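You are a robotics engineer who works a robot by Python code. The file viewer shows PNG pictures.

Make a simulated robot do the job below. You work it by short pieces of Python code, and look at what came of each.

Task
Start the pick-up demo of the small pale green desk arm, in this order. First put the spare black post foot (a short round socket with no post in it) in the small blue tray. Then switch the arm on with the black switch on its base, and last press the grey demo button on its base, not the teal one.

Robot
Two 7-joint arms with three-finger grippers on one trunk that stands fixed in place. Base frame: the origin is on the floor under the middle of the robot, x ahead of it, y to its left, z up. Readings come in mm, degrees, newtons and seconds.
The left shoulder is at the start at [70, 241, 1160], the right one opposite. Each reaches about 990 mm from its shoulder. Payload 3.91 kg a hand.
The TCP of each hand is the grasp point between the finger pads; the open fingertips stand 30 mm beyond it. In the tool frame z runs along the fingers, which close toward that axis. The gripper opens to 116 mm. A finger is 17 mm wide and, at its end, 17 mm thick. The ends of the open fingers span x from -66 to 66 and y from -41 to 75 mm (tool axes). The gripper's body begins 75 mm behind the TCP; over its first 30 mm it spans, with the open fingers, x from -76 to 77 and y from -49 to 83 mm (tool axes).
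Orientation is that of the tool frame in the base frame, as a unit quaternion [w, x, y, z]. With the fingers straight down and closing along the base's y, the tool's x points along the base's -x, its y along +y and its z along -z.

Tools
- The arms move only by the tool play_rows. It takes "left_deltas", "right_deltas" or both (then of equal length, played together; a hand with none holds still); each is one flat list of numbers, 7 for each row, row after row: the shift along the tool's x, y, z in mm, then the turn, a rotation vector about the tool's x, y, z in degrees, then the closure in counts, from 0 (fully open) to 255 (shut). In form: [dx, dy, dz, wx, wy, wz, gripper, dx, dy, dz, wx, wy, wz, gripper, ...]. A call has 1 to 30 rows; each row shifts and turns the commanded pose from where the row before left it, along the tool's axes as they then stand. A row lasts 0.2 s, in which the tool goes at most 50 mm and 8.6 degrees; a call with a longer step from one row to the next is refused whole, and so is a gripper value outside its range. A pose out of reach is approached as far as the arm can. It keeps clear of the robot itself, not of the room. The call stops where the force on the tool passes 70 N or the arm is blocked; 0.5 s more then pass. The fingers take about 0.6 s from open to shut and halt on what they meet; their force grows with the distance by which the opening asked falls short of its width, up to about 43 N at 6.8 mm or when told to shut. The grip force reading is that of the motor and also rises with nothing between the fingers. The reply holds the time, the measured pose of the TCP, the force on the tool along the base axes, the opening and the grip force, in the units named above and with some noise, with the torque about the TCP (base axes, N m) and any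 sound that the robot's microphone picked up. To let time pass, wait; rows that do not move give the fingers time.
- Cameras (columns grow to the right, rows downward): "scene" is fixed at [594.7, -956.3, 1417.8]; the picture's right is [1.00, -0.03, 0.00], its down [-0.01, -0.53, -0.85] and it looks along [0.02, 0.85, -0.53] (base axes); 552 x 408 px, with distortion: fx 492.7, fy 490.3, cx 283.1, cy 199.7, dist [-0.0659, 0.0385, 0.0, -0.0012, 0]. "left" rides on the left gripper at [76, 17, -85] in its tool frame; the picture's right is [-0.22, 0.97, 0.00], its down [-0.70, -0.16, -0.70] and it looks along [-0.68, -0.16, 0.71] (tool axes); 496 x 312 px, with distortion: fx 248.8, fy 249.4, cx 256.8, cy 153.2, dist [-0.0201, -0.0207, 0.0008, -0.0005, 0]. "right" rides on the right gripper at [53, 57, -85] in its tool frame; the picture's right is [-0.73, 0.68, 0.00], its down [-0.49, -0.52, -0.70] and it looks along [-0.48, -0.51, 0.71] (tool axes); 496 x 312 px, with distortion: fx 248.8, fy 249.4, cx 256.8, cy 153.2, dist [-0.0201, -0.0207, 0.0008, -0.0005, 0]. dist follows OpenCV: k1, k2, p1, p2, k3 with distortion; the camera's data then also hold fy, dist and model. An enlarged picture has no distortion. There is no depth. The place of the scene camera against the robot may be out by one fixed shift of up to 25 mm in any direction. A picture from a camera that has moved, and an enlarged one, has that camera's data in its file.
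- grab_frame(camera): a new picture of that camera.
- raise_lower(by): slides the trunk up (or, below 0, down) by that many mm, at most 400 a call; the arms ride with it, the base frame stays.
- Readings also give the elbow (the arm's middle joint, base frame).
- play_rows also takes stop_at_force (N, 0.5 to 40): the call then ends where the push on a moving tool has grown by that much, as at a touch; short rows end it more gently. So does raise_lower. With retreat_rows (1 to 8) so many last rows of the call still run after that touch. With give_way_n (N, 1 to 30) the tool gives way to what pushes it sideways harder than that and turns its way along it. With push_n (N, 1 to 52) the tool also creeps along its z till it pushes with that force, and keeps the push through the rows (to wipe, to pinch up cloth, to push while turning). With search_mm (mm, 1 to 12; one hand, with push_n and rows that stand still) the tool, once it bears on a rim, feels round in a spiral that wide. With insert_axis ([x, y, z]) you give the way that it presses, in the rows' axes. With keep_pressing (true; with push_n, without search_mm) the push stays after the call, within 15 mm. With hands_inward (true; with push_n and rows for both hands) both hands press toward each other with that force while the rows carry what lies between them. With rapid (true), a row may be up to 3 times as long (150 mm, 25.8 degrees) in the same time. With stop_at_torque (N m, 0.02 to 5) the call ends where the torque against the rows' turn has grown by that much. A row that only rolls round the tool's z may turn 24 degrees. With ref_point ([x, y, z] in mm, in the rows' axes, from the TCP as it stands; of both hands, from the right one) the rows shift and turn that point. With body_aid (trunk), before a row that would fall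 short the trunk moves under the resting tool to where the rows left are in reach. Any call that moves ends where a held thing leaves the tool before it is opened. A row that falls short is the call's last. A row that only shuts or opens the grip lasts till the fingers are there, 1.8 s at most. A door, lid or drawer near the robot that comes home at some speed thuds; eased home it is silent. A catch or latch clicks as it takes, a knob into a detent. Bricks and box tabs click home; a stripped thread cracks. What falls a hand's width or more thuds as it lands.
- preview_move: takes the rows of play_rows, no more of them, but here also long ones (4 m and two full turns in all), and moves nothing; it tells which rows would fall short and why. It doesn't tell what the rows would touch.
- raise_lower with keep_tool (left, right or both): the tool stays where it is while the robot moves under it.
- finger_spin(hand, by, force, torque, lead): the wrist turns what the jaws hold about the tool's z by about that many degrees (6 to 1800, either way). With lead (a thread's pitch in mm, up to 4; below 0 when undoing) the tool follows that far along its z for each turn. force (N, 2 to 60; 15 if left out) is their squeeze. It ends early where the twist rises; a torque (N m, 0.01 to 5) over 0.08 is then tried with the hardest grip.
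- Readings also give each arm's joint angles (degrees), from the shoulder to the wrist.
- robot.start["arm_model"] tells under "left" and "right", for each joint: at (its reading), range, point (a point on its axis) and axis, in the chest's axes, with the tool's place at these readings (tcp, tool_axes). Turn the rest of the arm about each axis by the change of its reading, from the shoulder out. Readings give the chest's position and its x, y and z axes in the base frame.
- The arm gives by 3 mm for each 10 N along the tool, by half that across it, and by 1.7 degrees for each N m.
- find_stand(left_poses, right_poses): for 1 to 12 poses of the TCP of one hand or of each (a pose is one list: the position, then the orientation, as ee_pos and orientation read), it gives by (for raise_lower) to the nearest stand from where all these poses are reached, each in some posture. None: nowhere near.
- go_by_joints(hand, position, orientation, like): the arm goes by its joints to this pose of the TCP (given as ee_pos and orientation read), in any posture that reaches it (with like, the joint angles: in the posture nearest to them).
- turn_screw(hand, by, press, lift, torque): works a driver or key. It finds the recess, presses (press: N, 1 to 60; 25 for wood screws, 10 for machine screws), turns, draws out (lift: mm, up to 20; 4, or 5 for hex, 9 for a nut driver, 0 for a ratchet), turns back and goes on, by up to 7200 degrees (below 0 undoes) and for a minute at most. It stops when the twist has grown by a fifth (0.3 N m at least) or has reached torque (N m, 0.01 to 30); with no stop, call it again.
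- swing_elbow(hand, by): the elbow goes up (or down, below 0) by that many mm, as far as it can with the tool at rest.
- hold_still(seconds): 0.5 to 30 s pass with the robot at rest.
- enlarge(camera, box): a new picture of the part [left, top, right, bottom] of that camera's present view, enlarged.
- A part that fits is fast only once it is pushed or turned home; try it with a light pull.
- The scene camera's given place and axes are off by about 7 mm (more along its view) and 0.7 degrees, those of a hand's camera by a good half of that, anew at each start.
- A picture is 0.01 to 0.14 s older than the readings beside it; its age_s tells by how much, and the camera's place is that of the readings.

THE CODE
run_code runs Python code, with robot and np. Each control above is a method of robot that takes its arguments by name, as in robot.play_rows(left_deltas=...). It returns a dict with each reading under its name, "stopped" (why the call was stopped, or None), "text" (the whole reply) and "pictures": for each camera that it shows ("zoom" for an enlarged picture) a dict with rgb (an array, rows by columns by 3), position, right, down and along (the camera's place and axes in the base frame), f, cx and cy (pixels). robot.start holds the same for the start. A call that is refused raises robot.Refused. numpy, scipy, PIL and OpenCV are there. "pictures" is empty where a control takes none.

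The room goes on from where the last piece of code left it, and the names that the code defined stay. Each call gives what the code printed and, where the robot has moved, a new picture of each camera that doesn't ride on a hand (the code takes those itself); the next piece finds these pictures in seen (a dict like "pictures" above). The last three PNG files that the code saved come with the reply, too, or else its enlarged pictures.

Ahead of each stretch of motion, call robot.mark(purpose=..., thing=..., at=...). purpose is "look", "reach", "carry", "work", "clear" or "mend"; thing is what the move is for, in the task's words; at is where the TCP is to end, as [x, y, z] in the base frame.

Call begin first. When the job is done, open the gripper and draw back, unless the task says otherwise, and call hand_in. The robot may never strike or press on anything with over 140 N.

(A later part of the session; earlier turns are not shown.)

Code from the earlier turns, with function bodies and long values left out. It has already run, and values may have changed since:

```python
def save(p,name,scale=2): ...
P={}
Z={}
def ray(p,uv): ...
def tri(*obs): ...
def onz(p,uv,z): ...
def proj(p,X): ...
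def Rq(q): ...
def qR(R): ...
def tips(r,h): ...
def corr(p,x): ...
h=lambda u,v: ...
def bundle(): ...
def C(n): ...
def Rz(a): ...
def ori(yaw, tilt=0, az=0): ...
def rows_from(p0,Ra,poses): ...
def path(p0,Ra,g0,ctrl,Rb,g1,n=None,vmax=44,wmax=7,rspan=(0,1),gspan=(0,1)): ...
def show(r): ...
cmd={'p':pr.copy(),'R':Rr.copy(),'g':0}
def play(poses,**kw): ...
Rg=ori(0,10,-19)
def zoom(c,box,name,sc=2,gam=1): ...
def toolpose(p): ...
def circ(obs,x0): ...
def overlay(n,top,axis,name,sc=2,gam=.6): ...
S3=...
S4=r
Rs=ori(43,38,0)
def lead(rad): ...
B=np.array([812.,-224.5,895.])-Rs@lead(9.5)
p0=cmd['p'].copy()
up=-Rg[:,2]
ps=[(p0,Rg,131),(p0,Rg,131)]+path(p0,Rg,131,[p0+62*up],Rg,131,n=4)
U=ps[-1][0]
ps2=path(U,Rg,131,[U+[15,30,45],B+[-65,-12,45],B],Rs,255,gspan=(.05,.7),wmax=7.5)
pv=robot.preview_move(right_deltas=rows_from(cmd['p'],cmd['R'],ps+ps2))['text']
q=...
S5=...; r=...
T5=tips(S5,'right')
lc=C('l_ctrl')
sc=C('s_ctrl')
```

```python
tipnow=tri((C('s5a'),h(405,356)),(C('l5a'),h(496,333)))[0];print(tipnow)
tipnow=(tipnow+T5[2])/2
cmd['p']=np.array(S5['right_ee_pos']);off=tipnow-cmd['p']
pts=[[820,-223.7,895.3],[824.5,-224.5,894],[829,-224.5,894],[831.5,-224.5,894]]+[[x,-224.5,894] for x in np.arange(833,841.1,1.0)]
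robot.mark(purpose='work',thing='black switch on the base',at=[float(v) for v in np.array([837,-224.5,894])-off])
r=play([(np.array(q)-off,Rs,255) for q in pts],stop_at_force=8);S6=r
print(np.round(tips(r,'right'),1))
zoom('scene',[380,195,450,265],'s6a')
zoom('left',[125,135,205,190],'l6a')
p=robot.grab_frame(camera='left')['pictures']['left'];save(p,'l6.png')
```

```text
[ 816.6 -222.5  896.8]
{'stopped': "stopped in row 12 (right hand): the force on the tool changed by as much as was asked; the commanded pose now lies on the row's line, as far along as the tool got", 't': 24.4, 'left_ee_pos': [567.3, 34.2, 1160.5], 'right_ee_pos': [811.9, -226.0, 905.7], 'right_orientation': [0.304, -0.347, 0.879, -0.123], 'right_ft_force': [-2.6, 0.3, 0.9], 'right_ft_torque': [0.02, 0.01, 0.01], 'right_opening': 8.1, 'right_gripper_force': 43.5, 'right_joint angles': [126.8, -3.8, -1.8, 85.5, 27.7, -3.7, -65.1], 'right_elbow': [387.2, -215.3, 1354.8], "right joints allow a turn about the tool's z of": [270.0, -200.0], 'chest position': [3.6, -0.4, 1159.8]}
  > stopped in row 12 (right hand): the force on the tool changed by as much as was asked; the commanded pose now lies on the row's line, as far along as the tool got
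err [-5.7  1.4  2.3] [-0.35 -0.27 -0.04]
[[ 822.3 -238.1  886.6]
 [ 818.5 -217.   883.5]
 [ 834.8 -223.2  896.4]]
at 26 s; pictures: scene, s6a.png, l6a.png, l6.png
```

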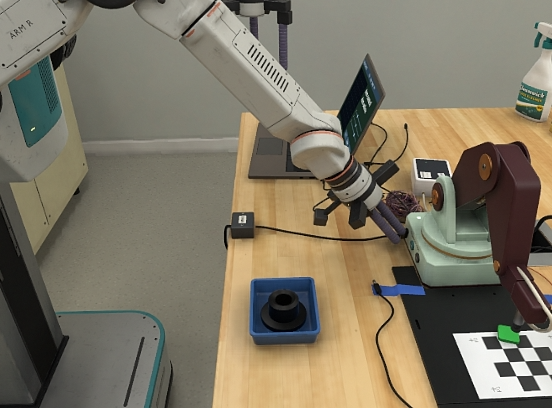

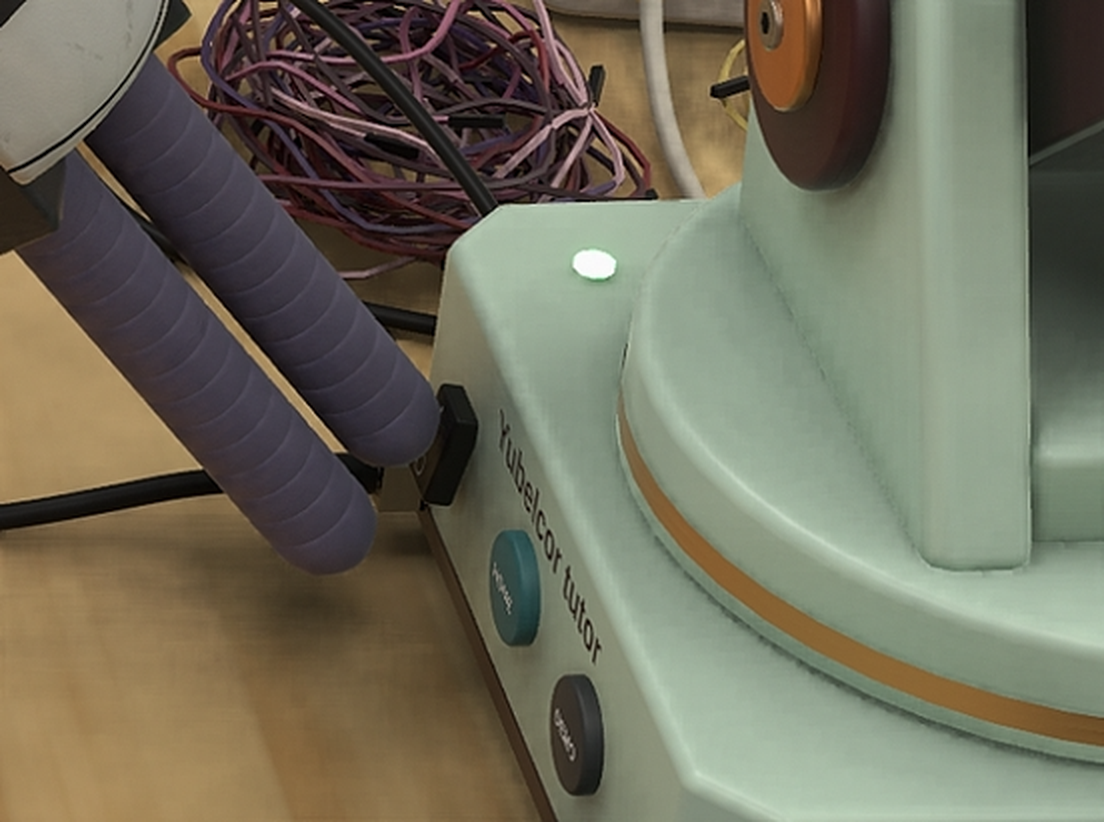

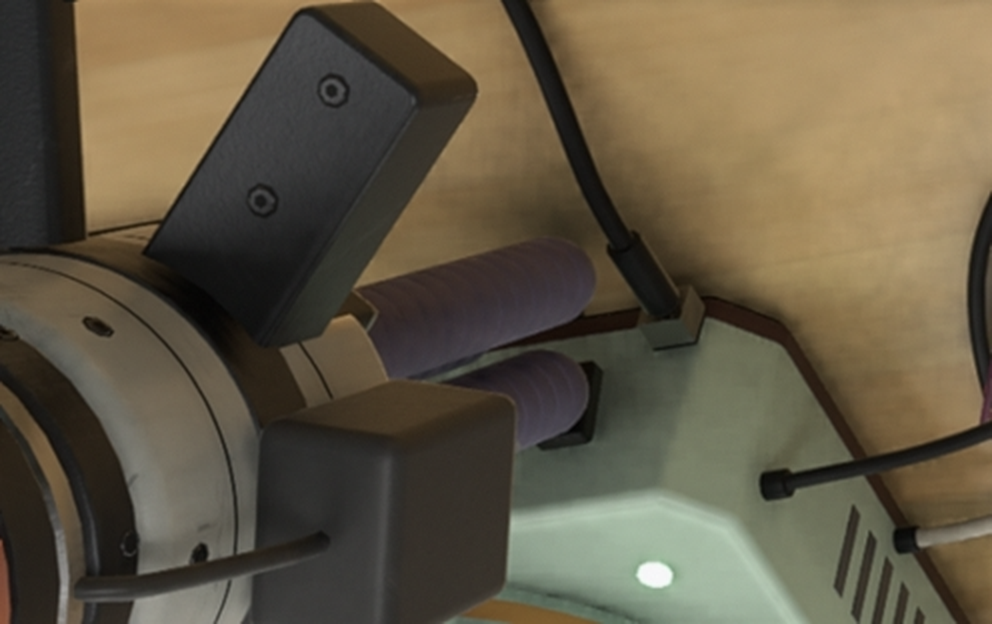

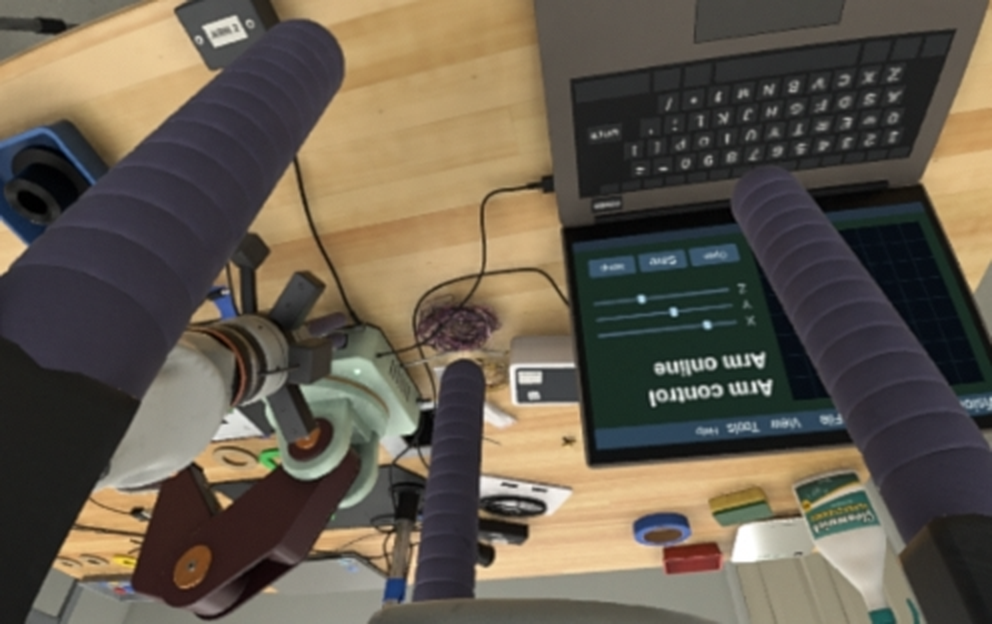

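```python
cmd['p']=np.array(S6['right_ee_pos'])
D=np.array([827,-298,893.])-off
ps=path(cmd['p'],Rs,255,[cmd['p']+[-26,-2,2],D+[-16,2,3],D],Rs,255,n=7)
print(np.round([q+off for q,_,_ in ps],1))
robot.mark(purpose='reach',thing='grey demo button',at=[float(v) for v in D])
r=play(ps);S7=r
T7=tips(r,'right');print(np.round(T7,1))
zoom('scene',[375,205,455,285],'s7a')
zoom('left',[115,135,195,190],'l7a')
for n in ['s7a','l7a']: print(n,[((proj(C(n),t)+.25)*2).round() for t in T7], ((proj(C(n),[845.2,-297.6,889.2])+.25)*2).round())
```

```text
[[ 830.6 -224.3  896.6]
 [ 822.  -233.1  897. ]
 [ 816.6 -249.2  896.9]
 [ 815.3 -267.8  896.2]
 [ 817.6 -284.6  895.2]
 [ 822.9 -295.7  893.8]
 [ 827.  -298.   893. ]]
{'stopped': None, 't': 27.9, 'left_ee_pos': [567.8, 33.8, 1160.2], 'right_ee_pos': [804.7, -301.7, 901.1], 'right_orientation': [0.303, -0.346, 0.879, -0.123], 'right_ft_force': [-0.2, -0.2, 0.2], 'right_ft_torque': [-0.01, -0.03, 0.04], 'right_opening': 8.1, 'right_gripper_force': 42.8, 'right_joint angles': [127.3, 7.2, -0.9, 86.7, 21.1, -2.6, -70.1], 'right_elbow': [381.1, -286.5, 1358.2], "right joints allow a turn about the tool's z of": [290.0, -190.0], 'chest position': [5.7, -0.7, 1159.8]}
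err [ 1.1 -0.8 -1.3] [-0.36 -0.19 -0.15]
[[ 815.1 -313.8  882. ]
 [ 811.3 -292.7  878.9]
 [ 827.6 -299.   891.7]]
s7a [array([405., 640.]), array([352., 575.]), array([464., 537.])] [562. 540.]
l7a [array([198., 342.]), array([290., 301.]), array([285., 410.])] [346. 456.]
at 29 s; pictures: scene, s7a.png, l7a.png
```

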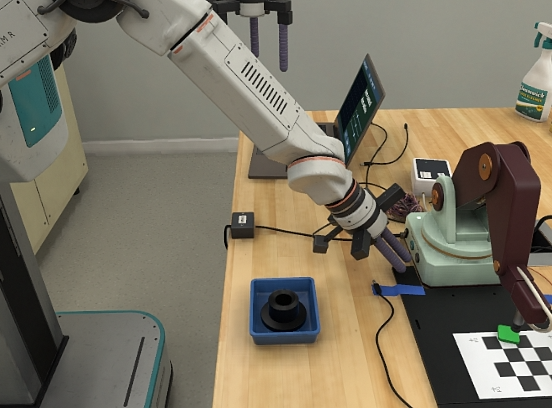

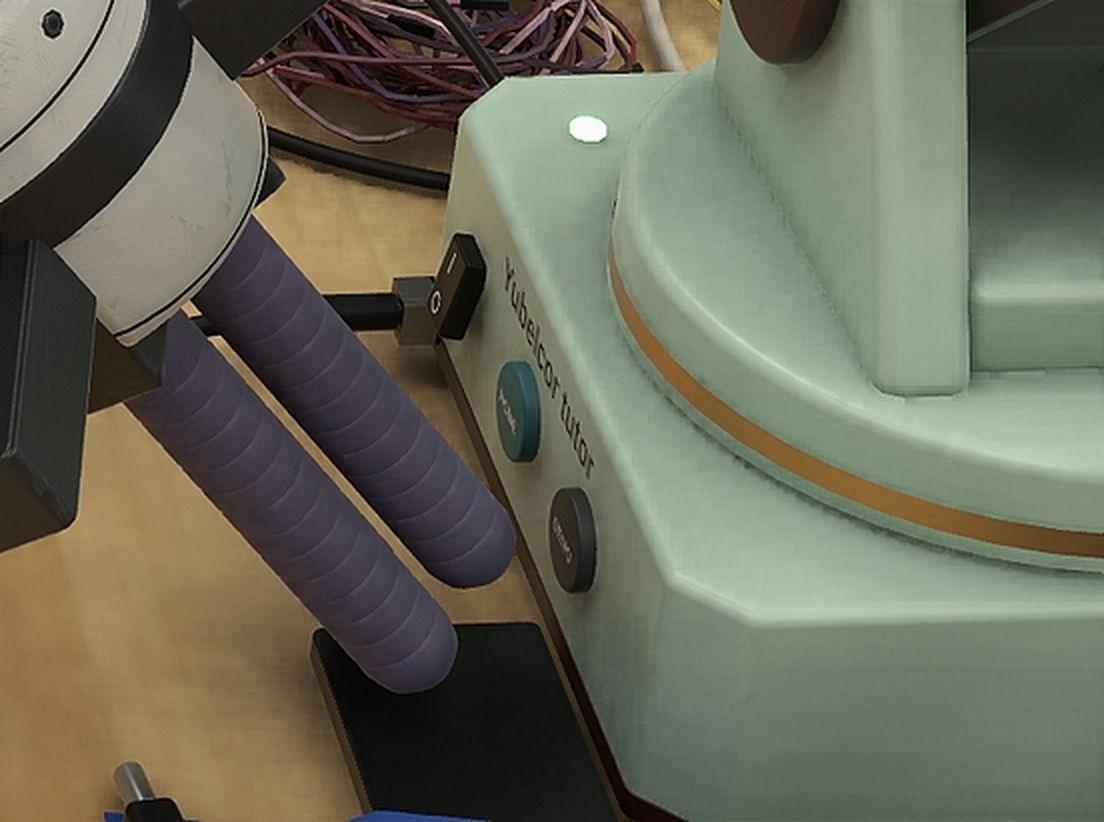

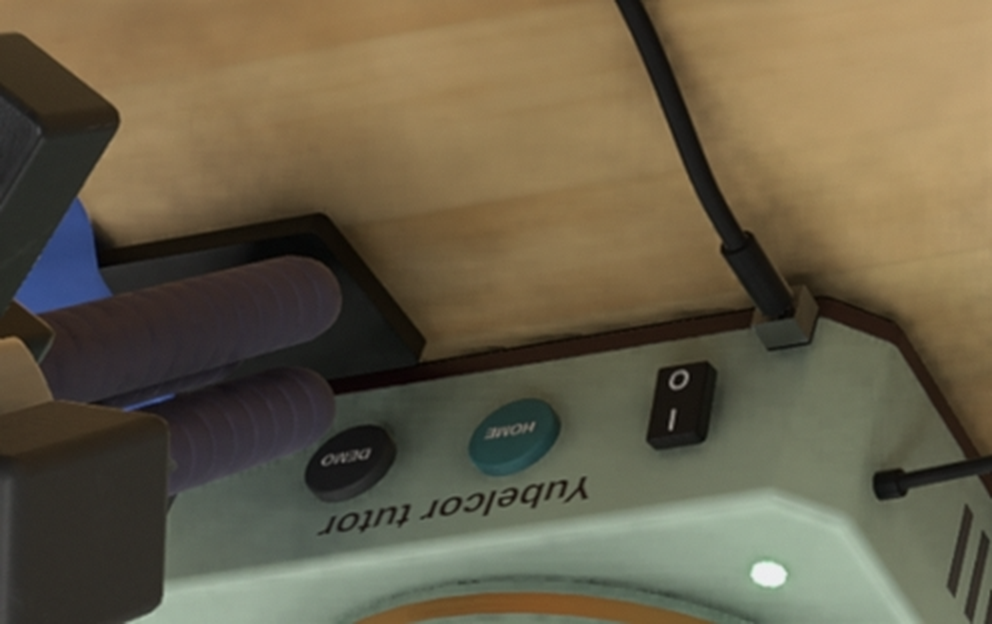

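```python
cmd['p']=np.array(S7['right_ee_pos']);q=cmd['p'].copy();ps=[]
for d in [[3.5,.6,0],[3.5,.6,0]]+[[1.2,0,0]]*9+[[-8,0,1],[-18,0,7],[-20,0,10],[-12,0,7]]:
    q=q+d;ps.append((q,Rs,255))
robot.mark(purpose='work',thing='grey demo button',at=[float(v) for v in cmd['p']+[11,1.2,0]])
r=play(ps,stop_at_force=10,retreat_rows=4);S8=r
p=robot.grab_frame(camera='left')['pictures']['left'];save(p,'l8.png')
zoom('scene',[360,130,552,408],'s8a')
```

```text
{'stopped': None, 't': 33.0, 'left_ee_pos': [567.8, 33.8, 1160.2], 'right_ee_pos': [757.3, -303.4, 926.0], 'right_orientation': [0.304, -0.346, 0.879, -0.122], 'right_ft_force': [-0.6, 0.5, 0.0], 'right_ft_torque': [0.0, 0.0, 0.0], 'right_opening': 8.1, 'right_gripper_force': 43.2, 'right_joint angles': [135.0, 8.9, -0.8, 97.6, 18.3, 1.4, -71.0], 'right_elbow': [352.2, -299.1, 1395.3], "right joints allow a turn about the tool's z of": [350.0, -210.0], 'chest position': [5.3, -0.8, 1159.8]}
  > a touch in row 11; it went on from row 12
  > heard: click
err [-7.2 -2.9 -0.1] [-0.22 -0.25 -0.1 ]
at 34 s; pictures: scene, l8.png, s8a.png
```

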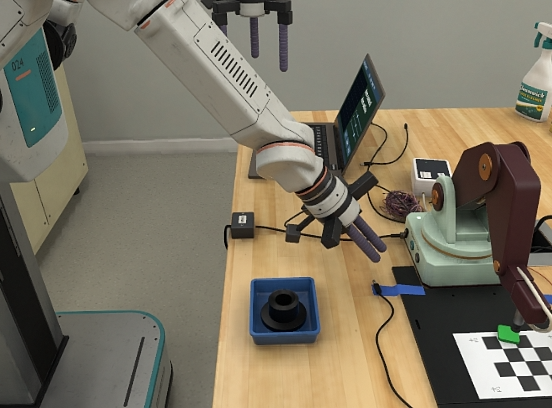

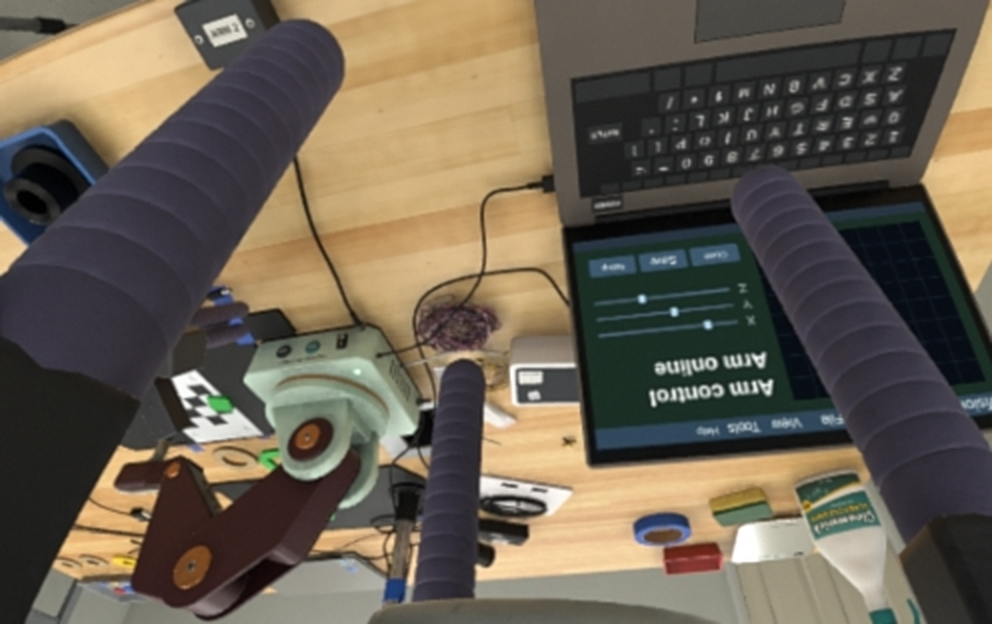

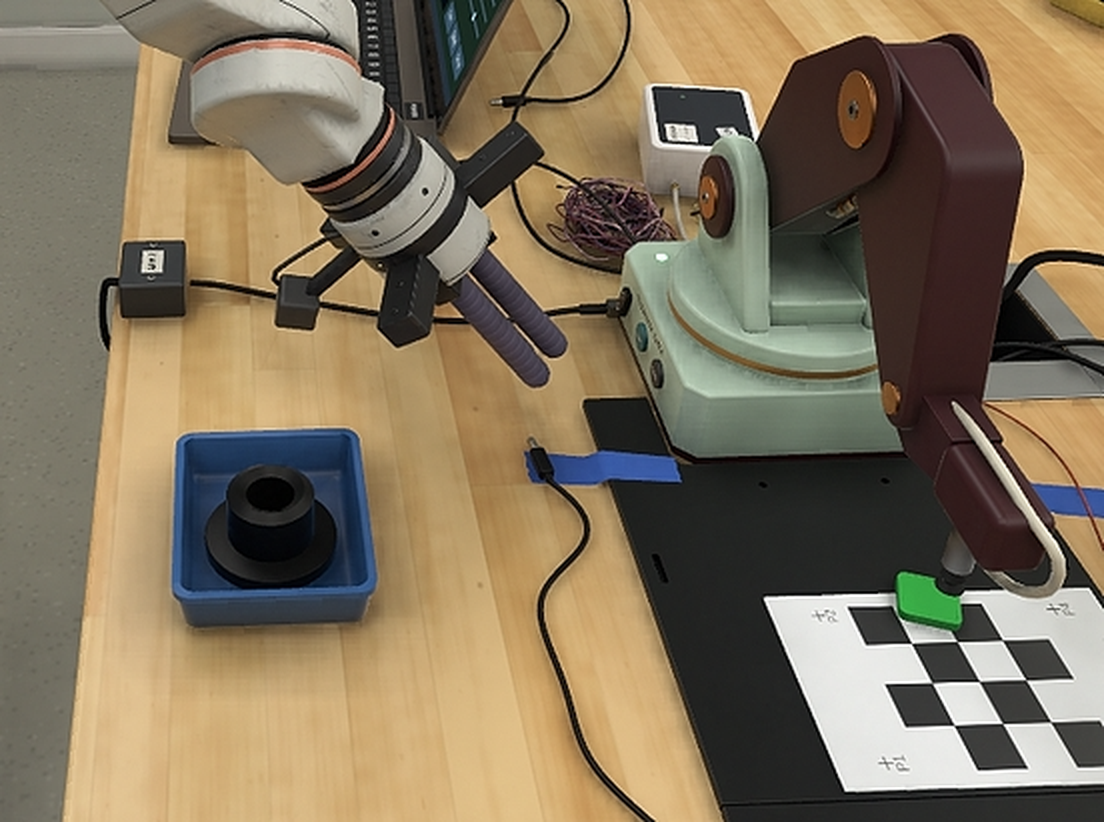

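```python
r=robot.hold_still(seconds=3);show(r)
zoom('scene',[360,130,552,408],'s9a')
zoom('left',[275,85,496,240],'l9a')
zoom('left',[55,140,305,312],'l9b')
d=np.abs(Z['s9a']['rgb'].astype(int)-Z['s8a']['rgb']).max(2);print((d>40).sum())
```

```text
{'stopped': None, 't': 38.8, 'left_ee_pos': [567.8, 33.7, 1160.2], 'right_ee_pos': [757.5, -303.3, 925.7], 'right_orientation': [0.304, -0.346, 0.879, -0.122], 'right_ft_force': [-0.2, 0.8, -0.4], 'right_mean force': [-0.01, 0.08, -0.12], 'right_ft_torque': [0.0, -0.01, -0.01], 'right_opening': 8.1, 'right_gripper_force': 42.8, 'right_joint angles': [135.0, 8.9, -0.8, 97.6, 18.3, 1.4, -71.0], 'right_elbow': [351.9, -298.9, 1397.5], 'chest position': [5.5, -0.8, 1159.8]}
149
at 40 s; pictures: scene, s9a.png, l9a.png, l9b.png
```

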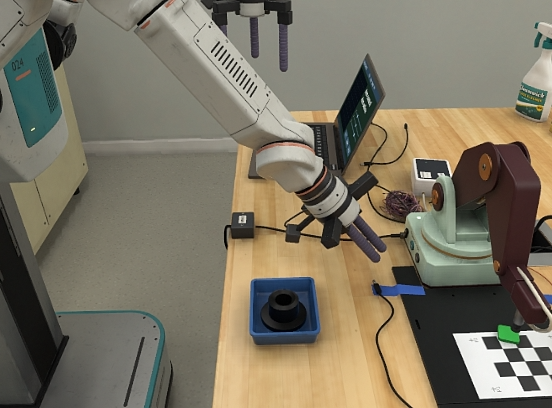

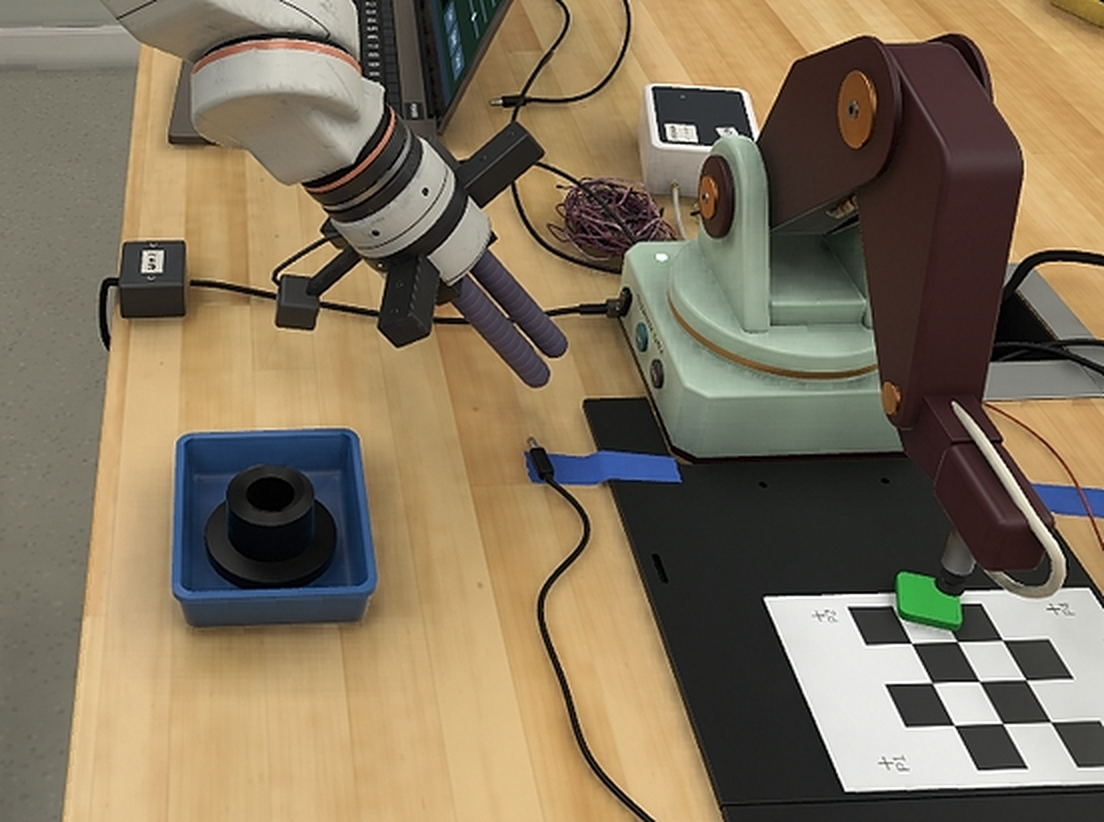

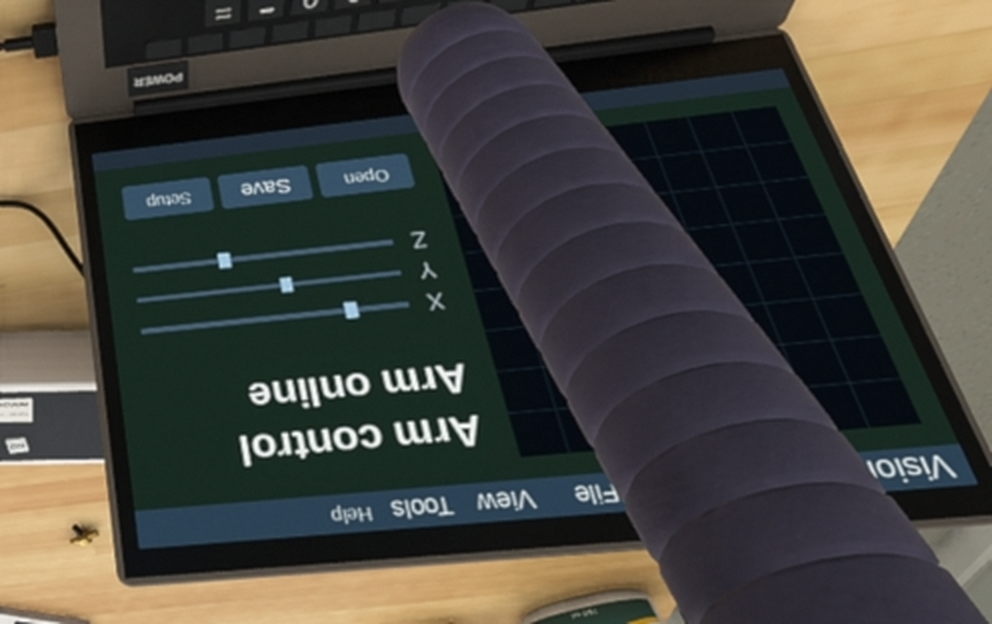

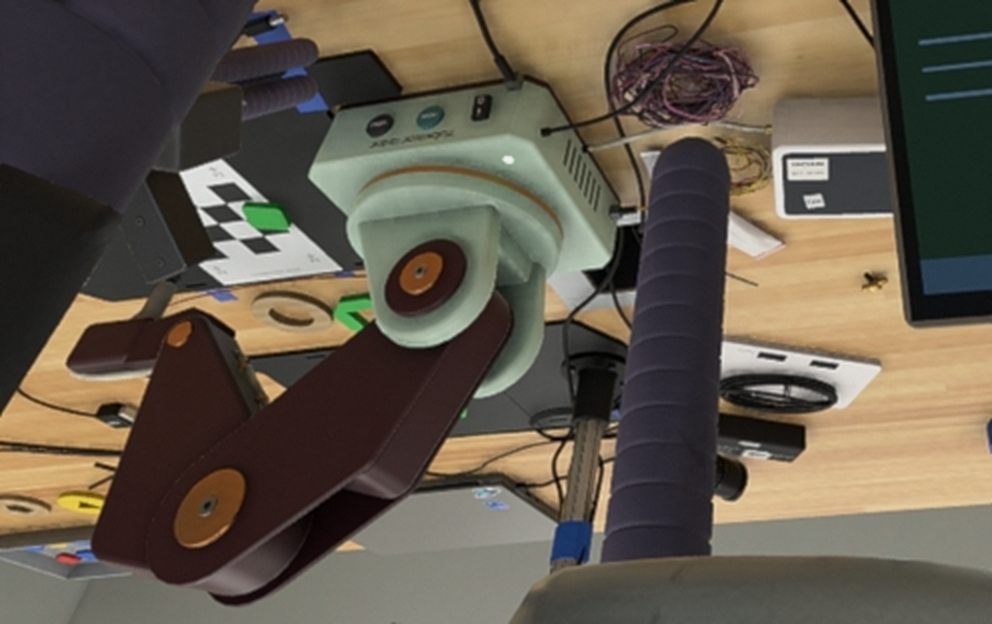

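```python
cmd['p']=np.array(r['right_ee_pos'])
F=np.array([630,-335,1050.])
ps=path(cmd['p'],Rs,255,[F],ori(30,20,0),0,gspan=(.1,.9))
pv=robot.preview_move(right_deltas=rows_from(cmd['p'],cmd['R'],ps))['text'];print(len(ps),pv)
if 'every row' in pv:
    robot.mark(purpose='clear',thing='grey demo button',at=[float(v) for v in F])
    r=play(ps)
zoom('scene',[225,150,552,408],'s10a')
zoom('left',[115,150,205,205],'l10a')
```

```text
7 every row is in reach
{'stopped': None, 't': 44.4, 'left_ee_pos': [569.3, 32.7, 1160.3], 'right_ee_pos': [628.2, -332.5, 1049.8], 'right_orientation': [0.171, -0.254, 0.951, -0.047], 'right_ft_force': [-0.9, 0.1, 0.0], 'right_ft_torque': [-0.02, -0.01, -0.01], 'right_opening': 115.9, 'right_gripper_force': 0.2, 'right_joint angles': [157.3, -2.1, -14.2, 108.8, 31.2, -36.0, -48.9], 'right_elbow': [243.5, -238.2, 1491.4], "right joints allow a turn about the tool's z of": [90.0, -200.0], 'chest position': [4.3, -0.1, 1160.3]}
err [-1.8  2.5 -0.2] [-0.11 -0.43 -0.11]
at 44 s; pictures: scene, s10a.png, l10a.png
```

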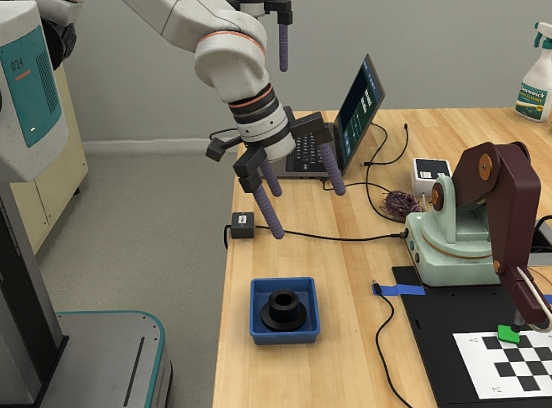

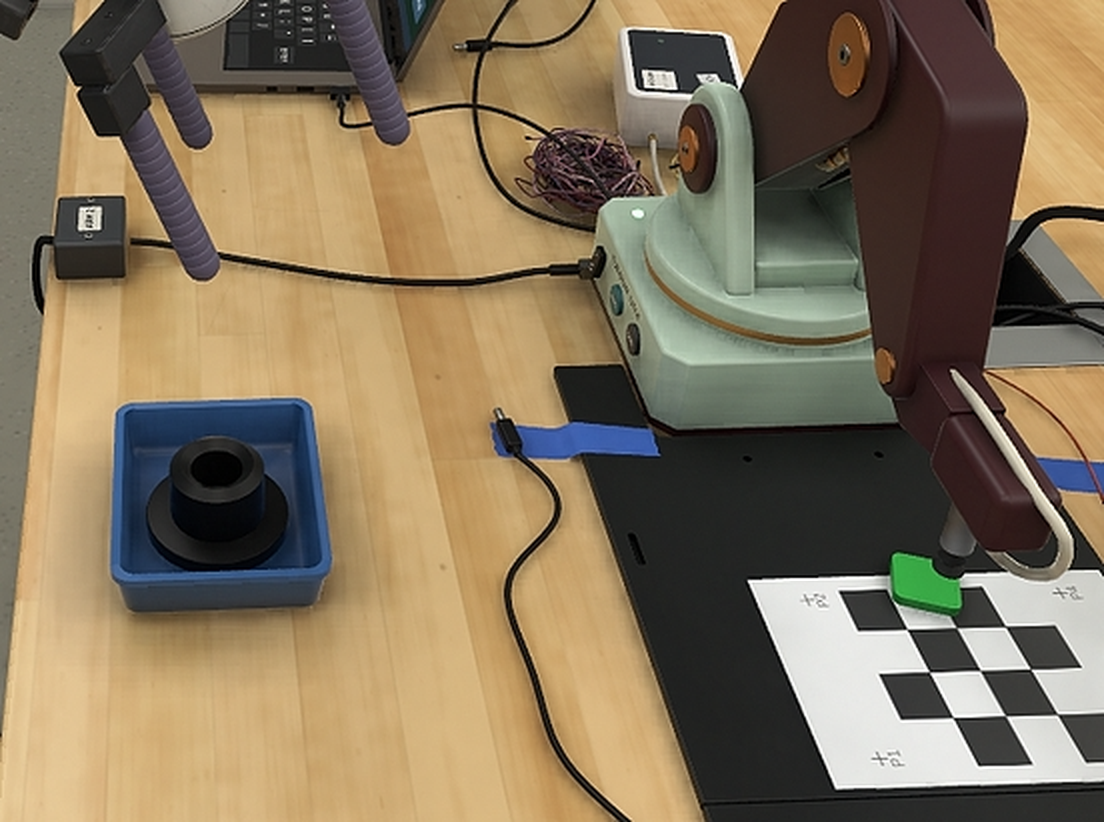

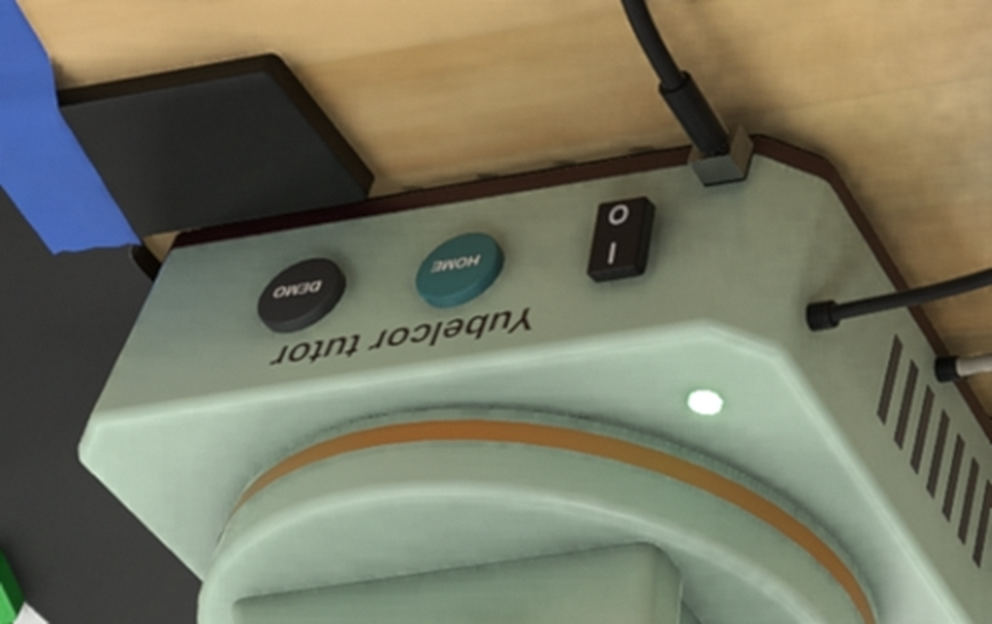

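Request:
hand_in()

```text
Handed in.
```

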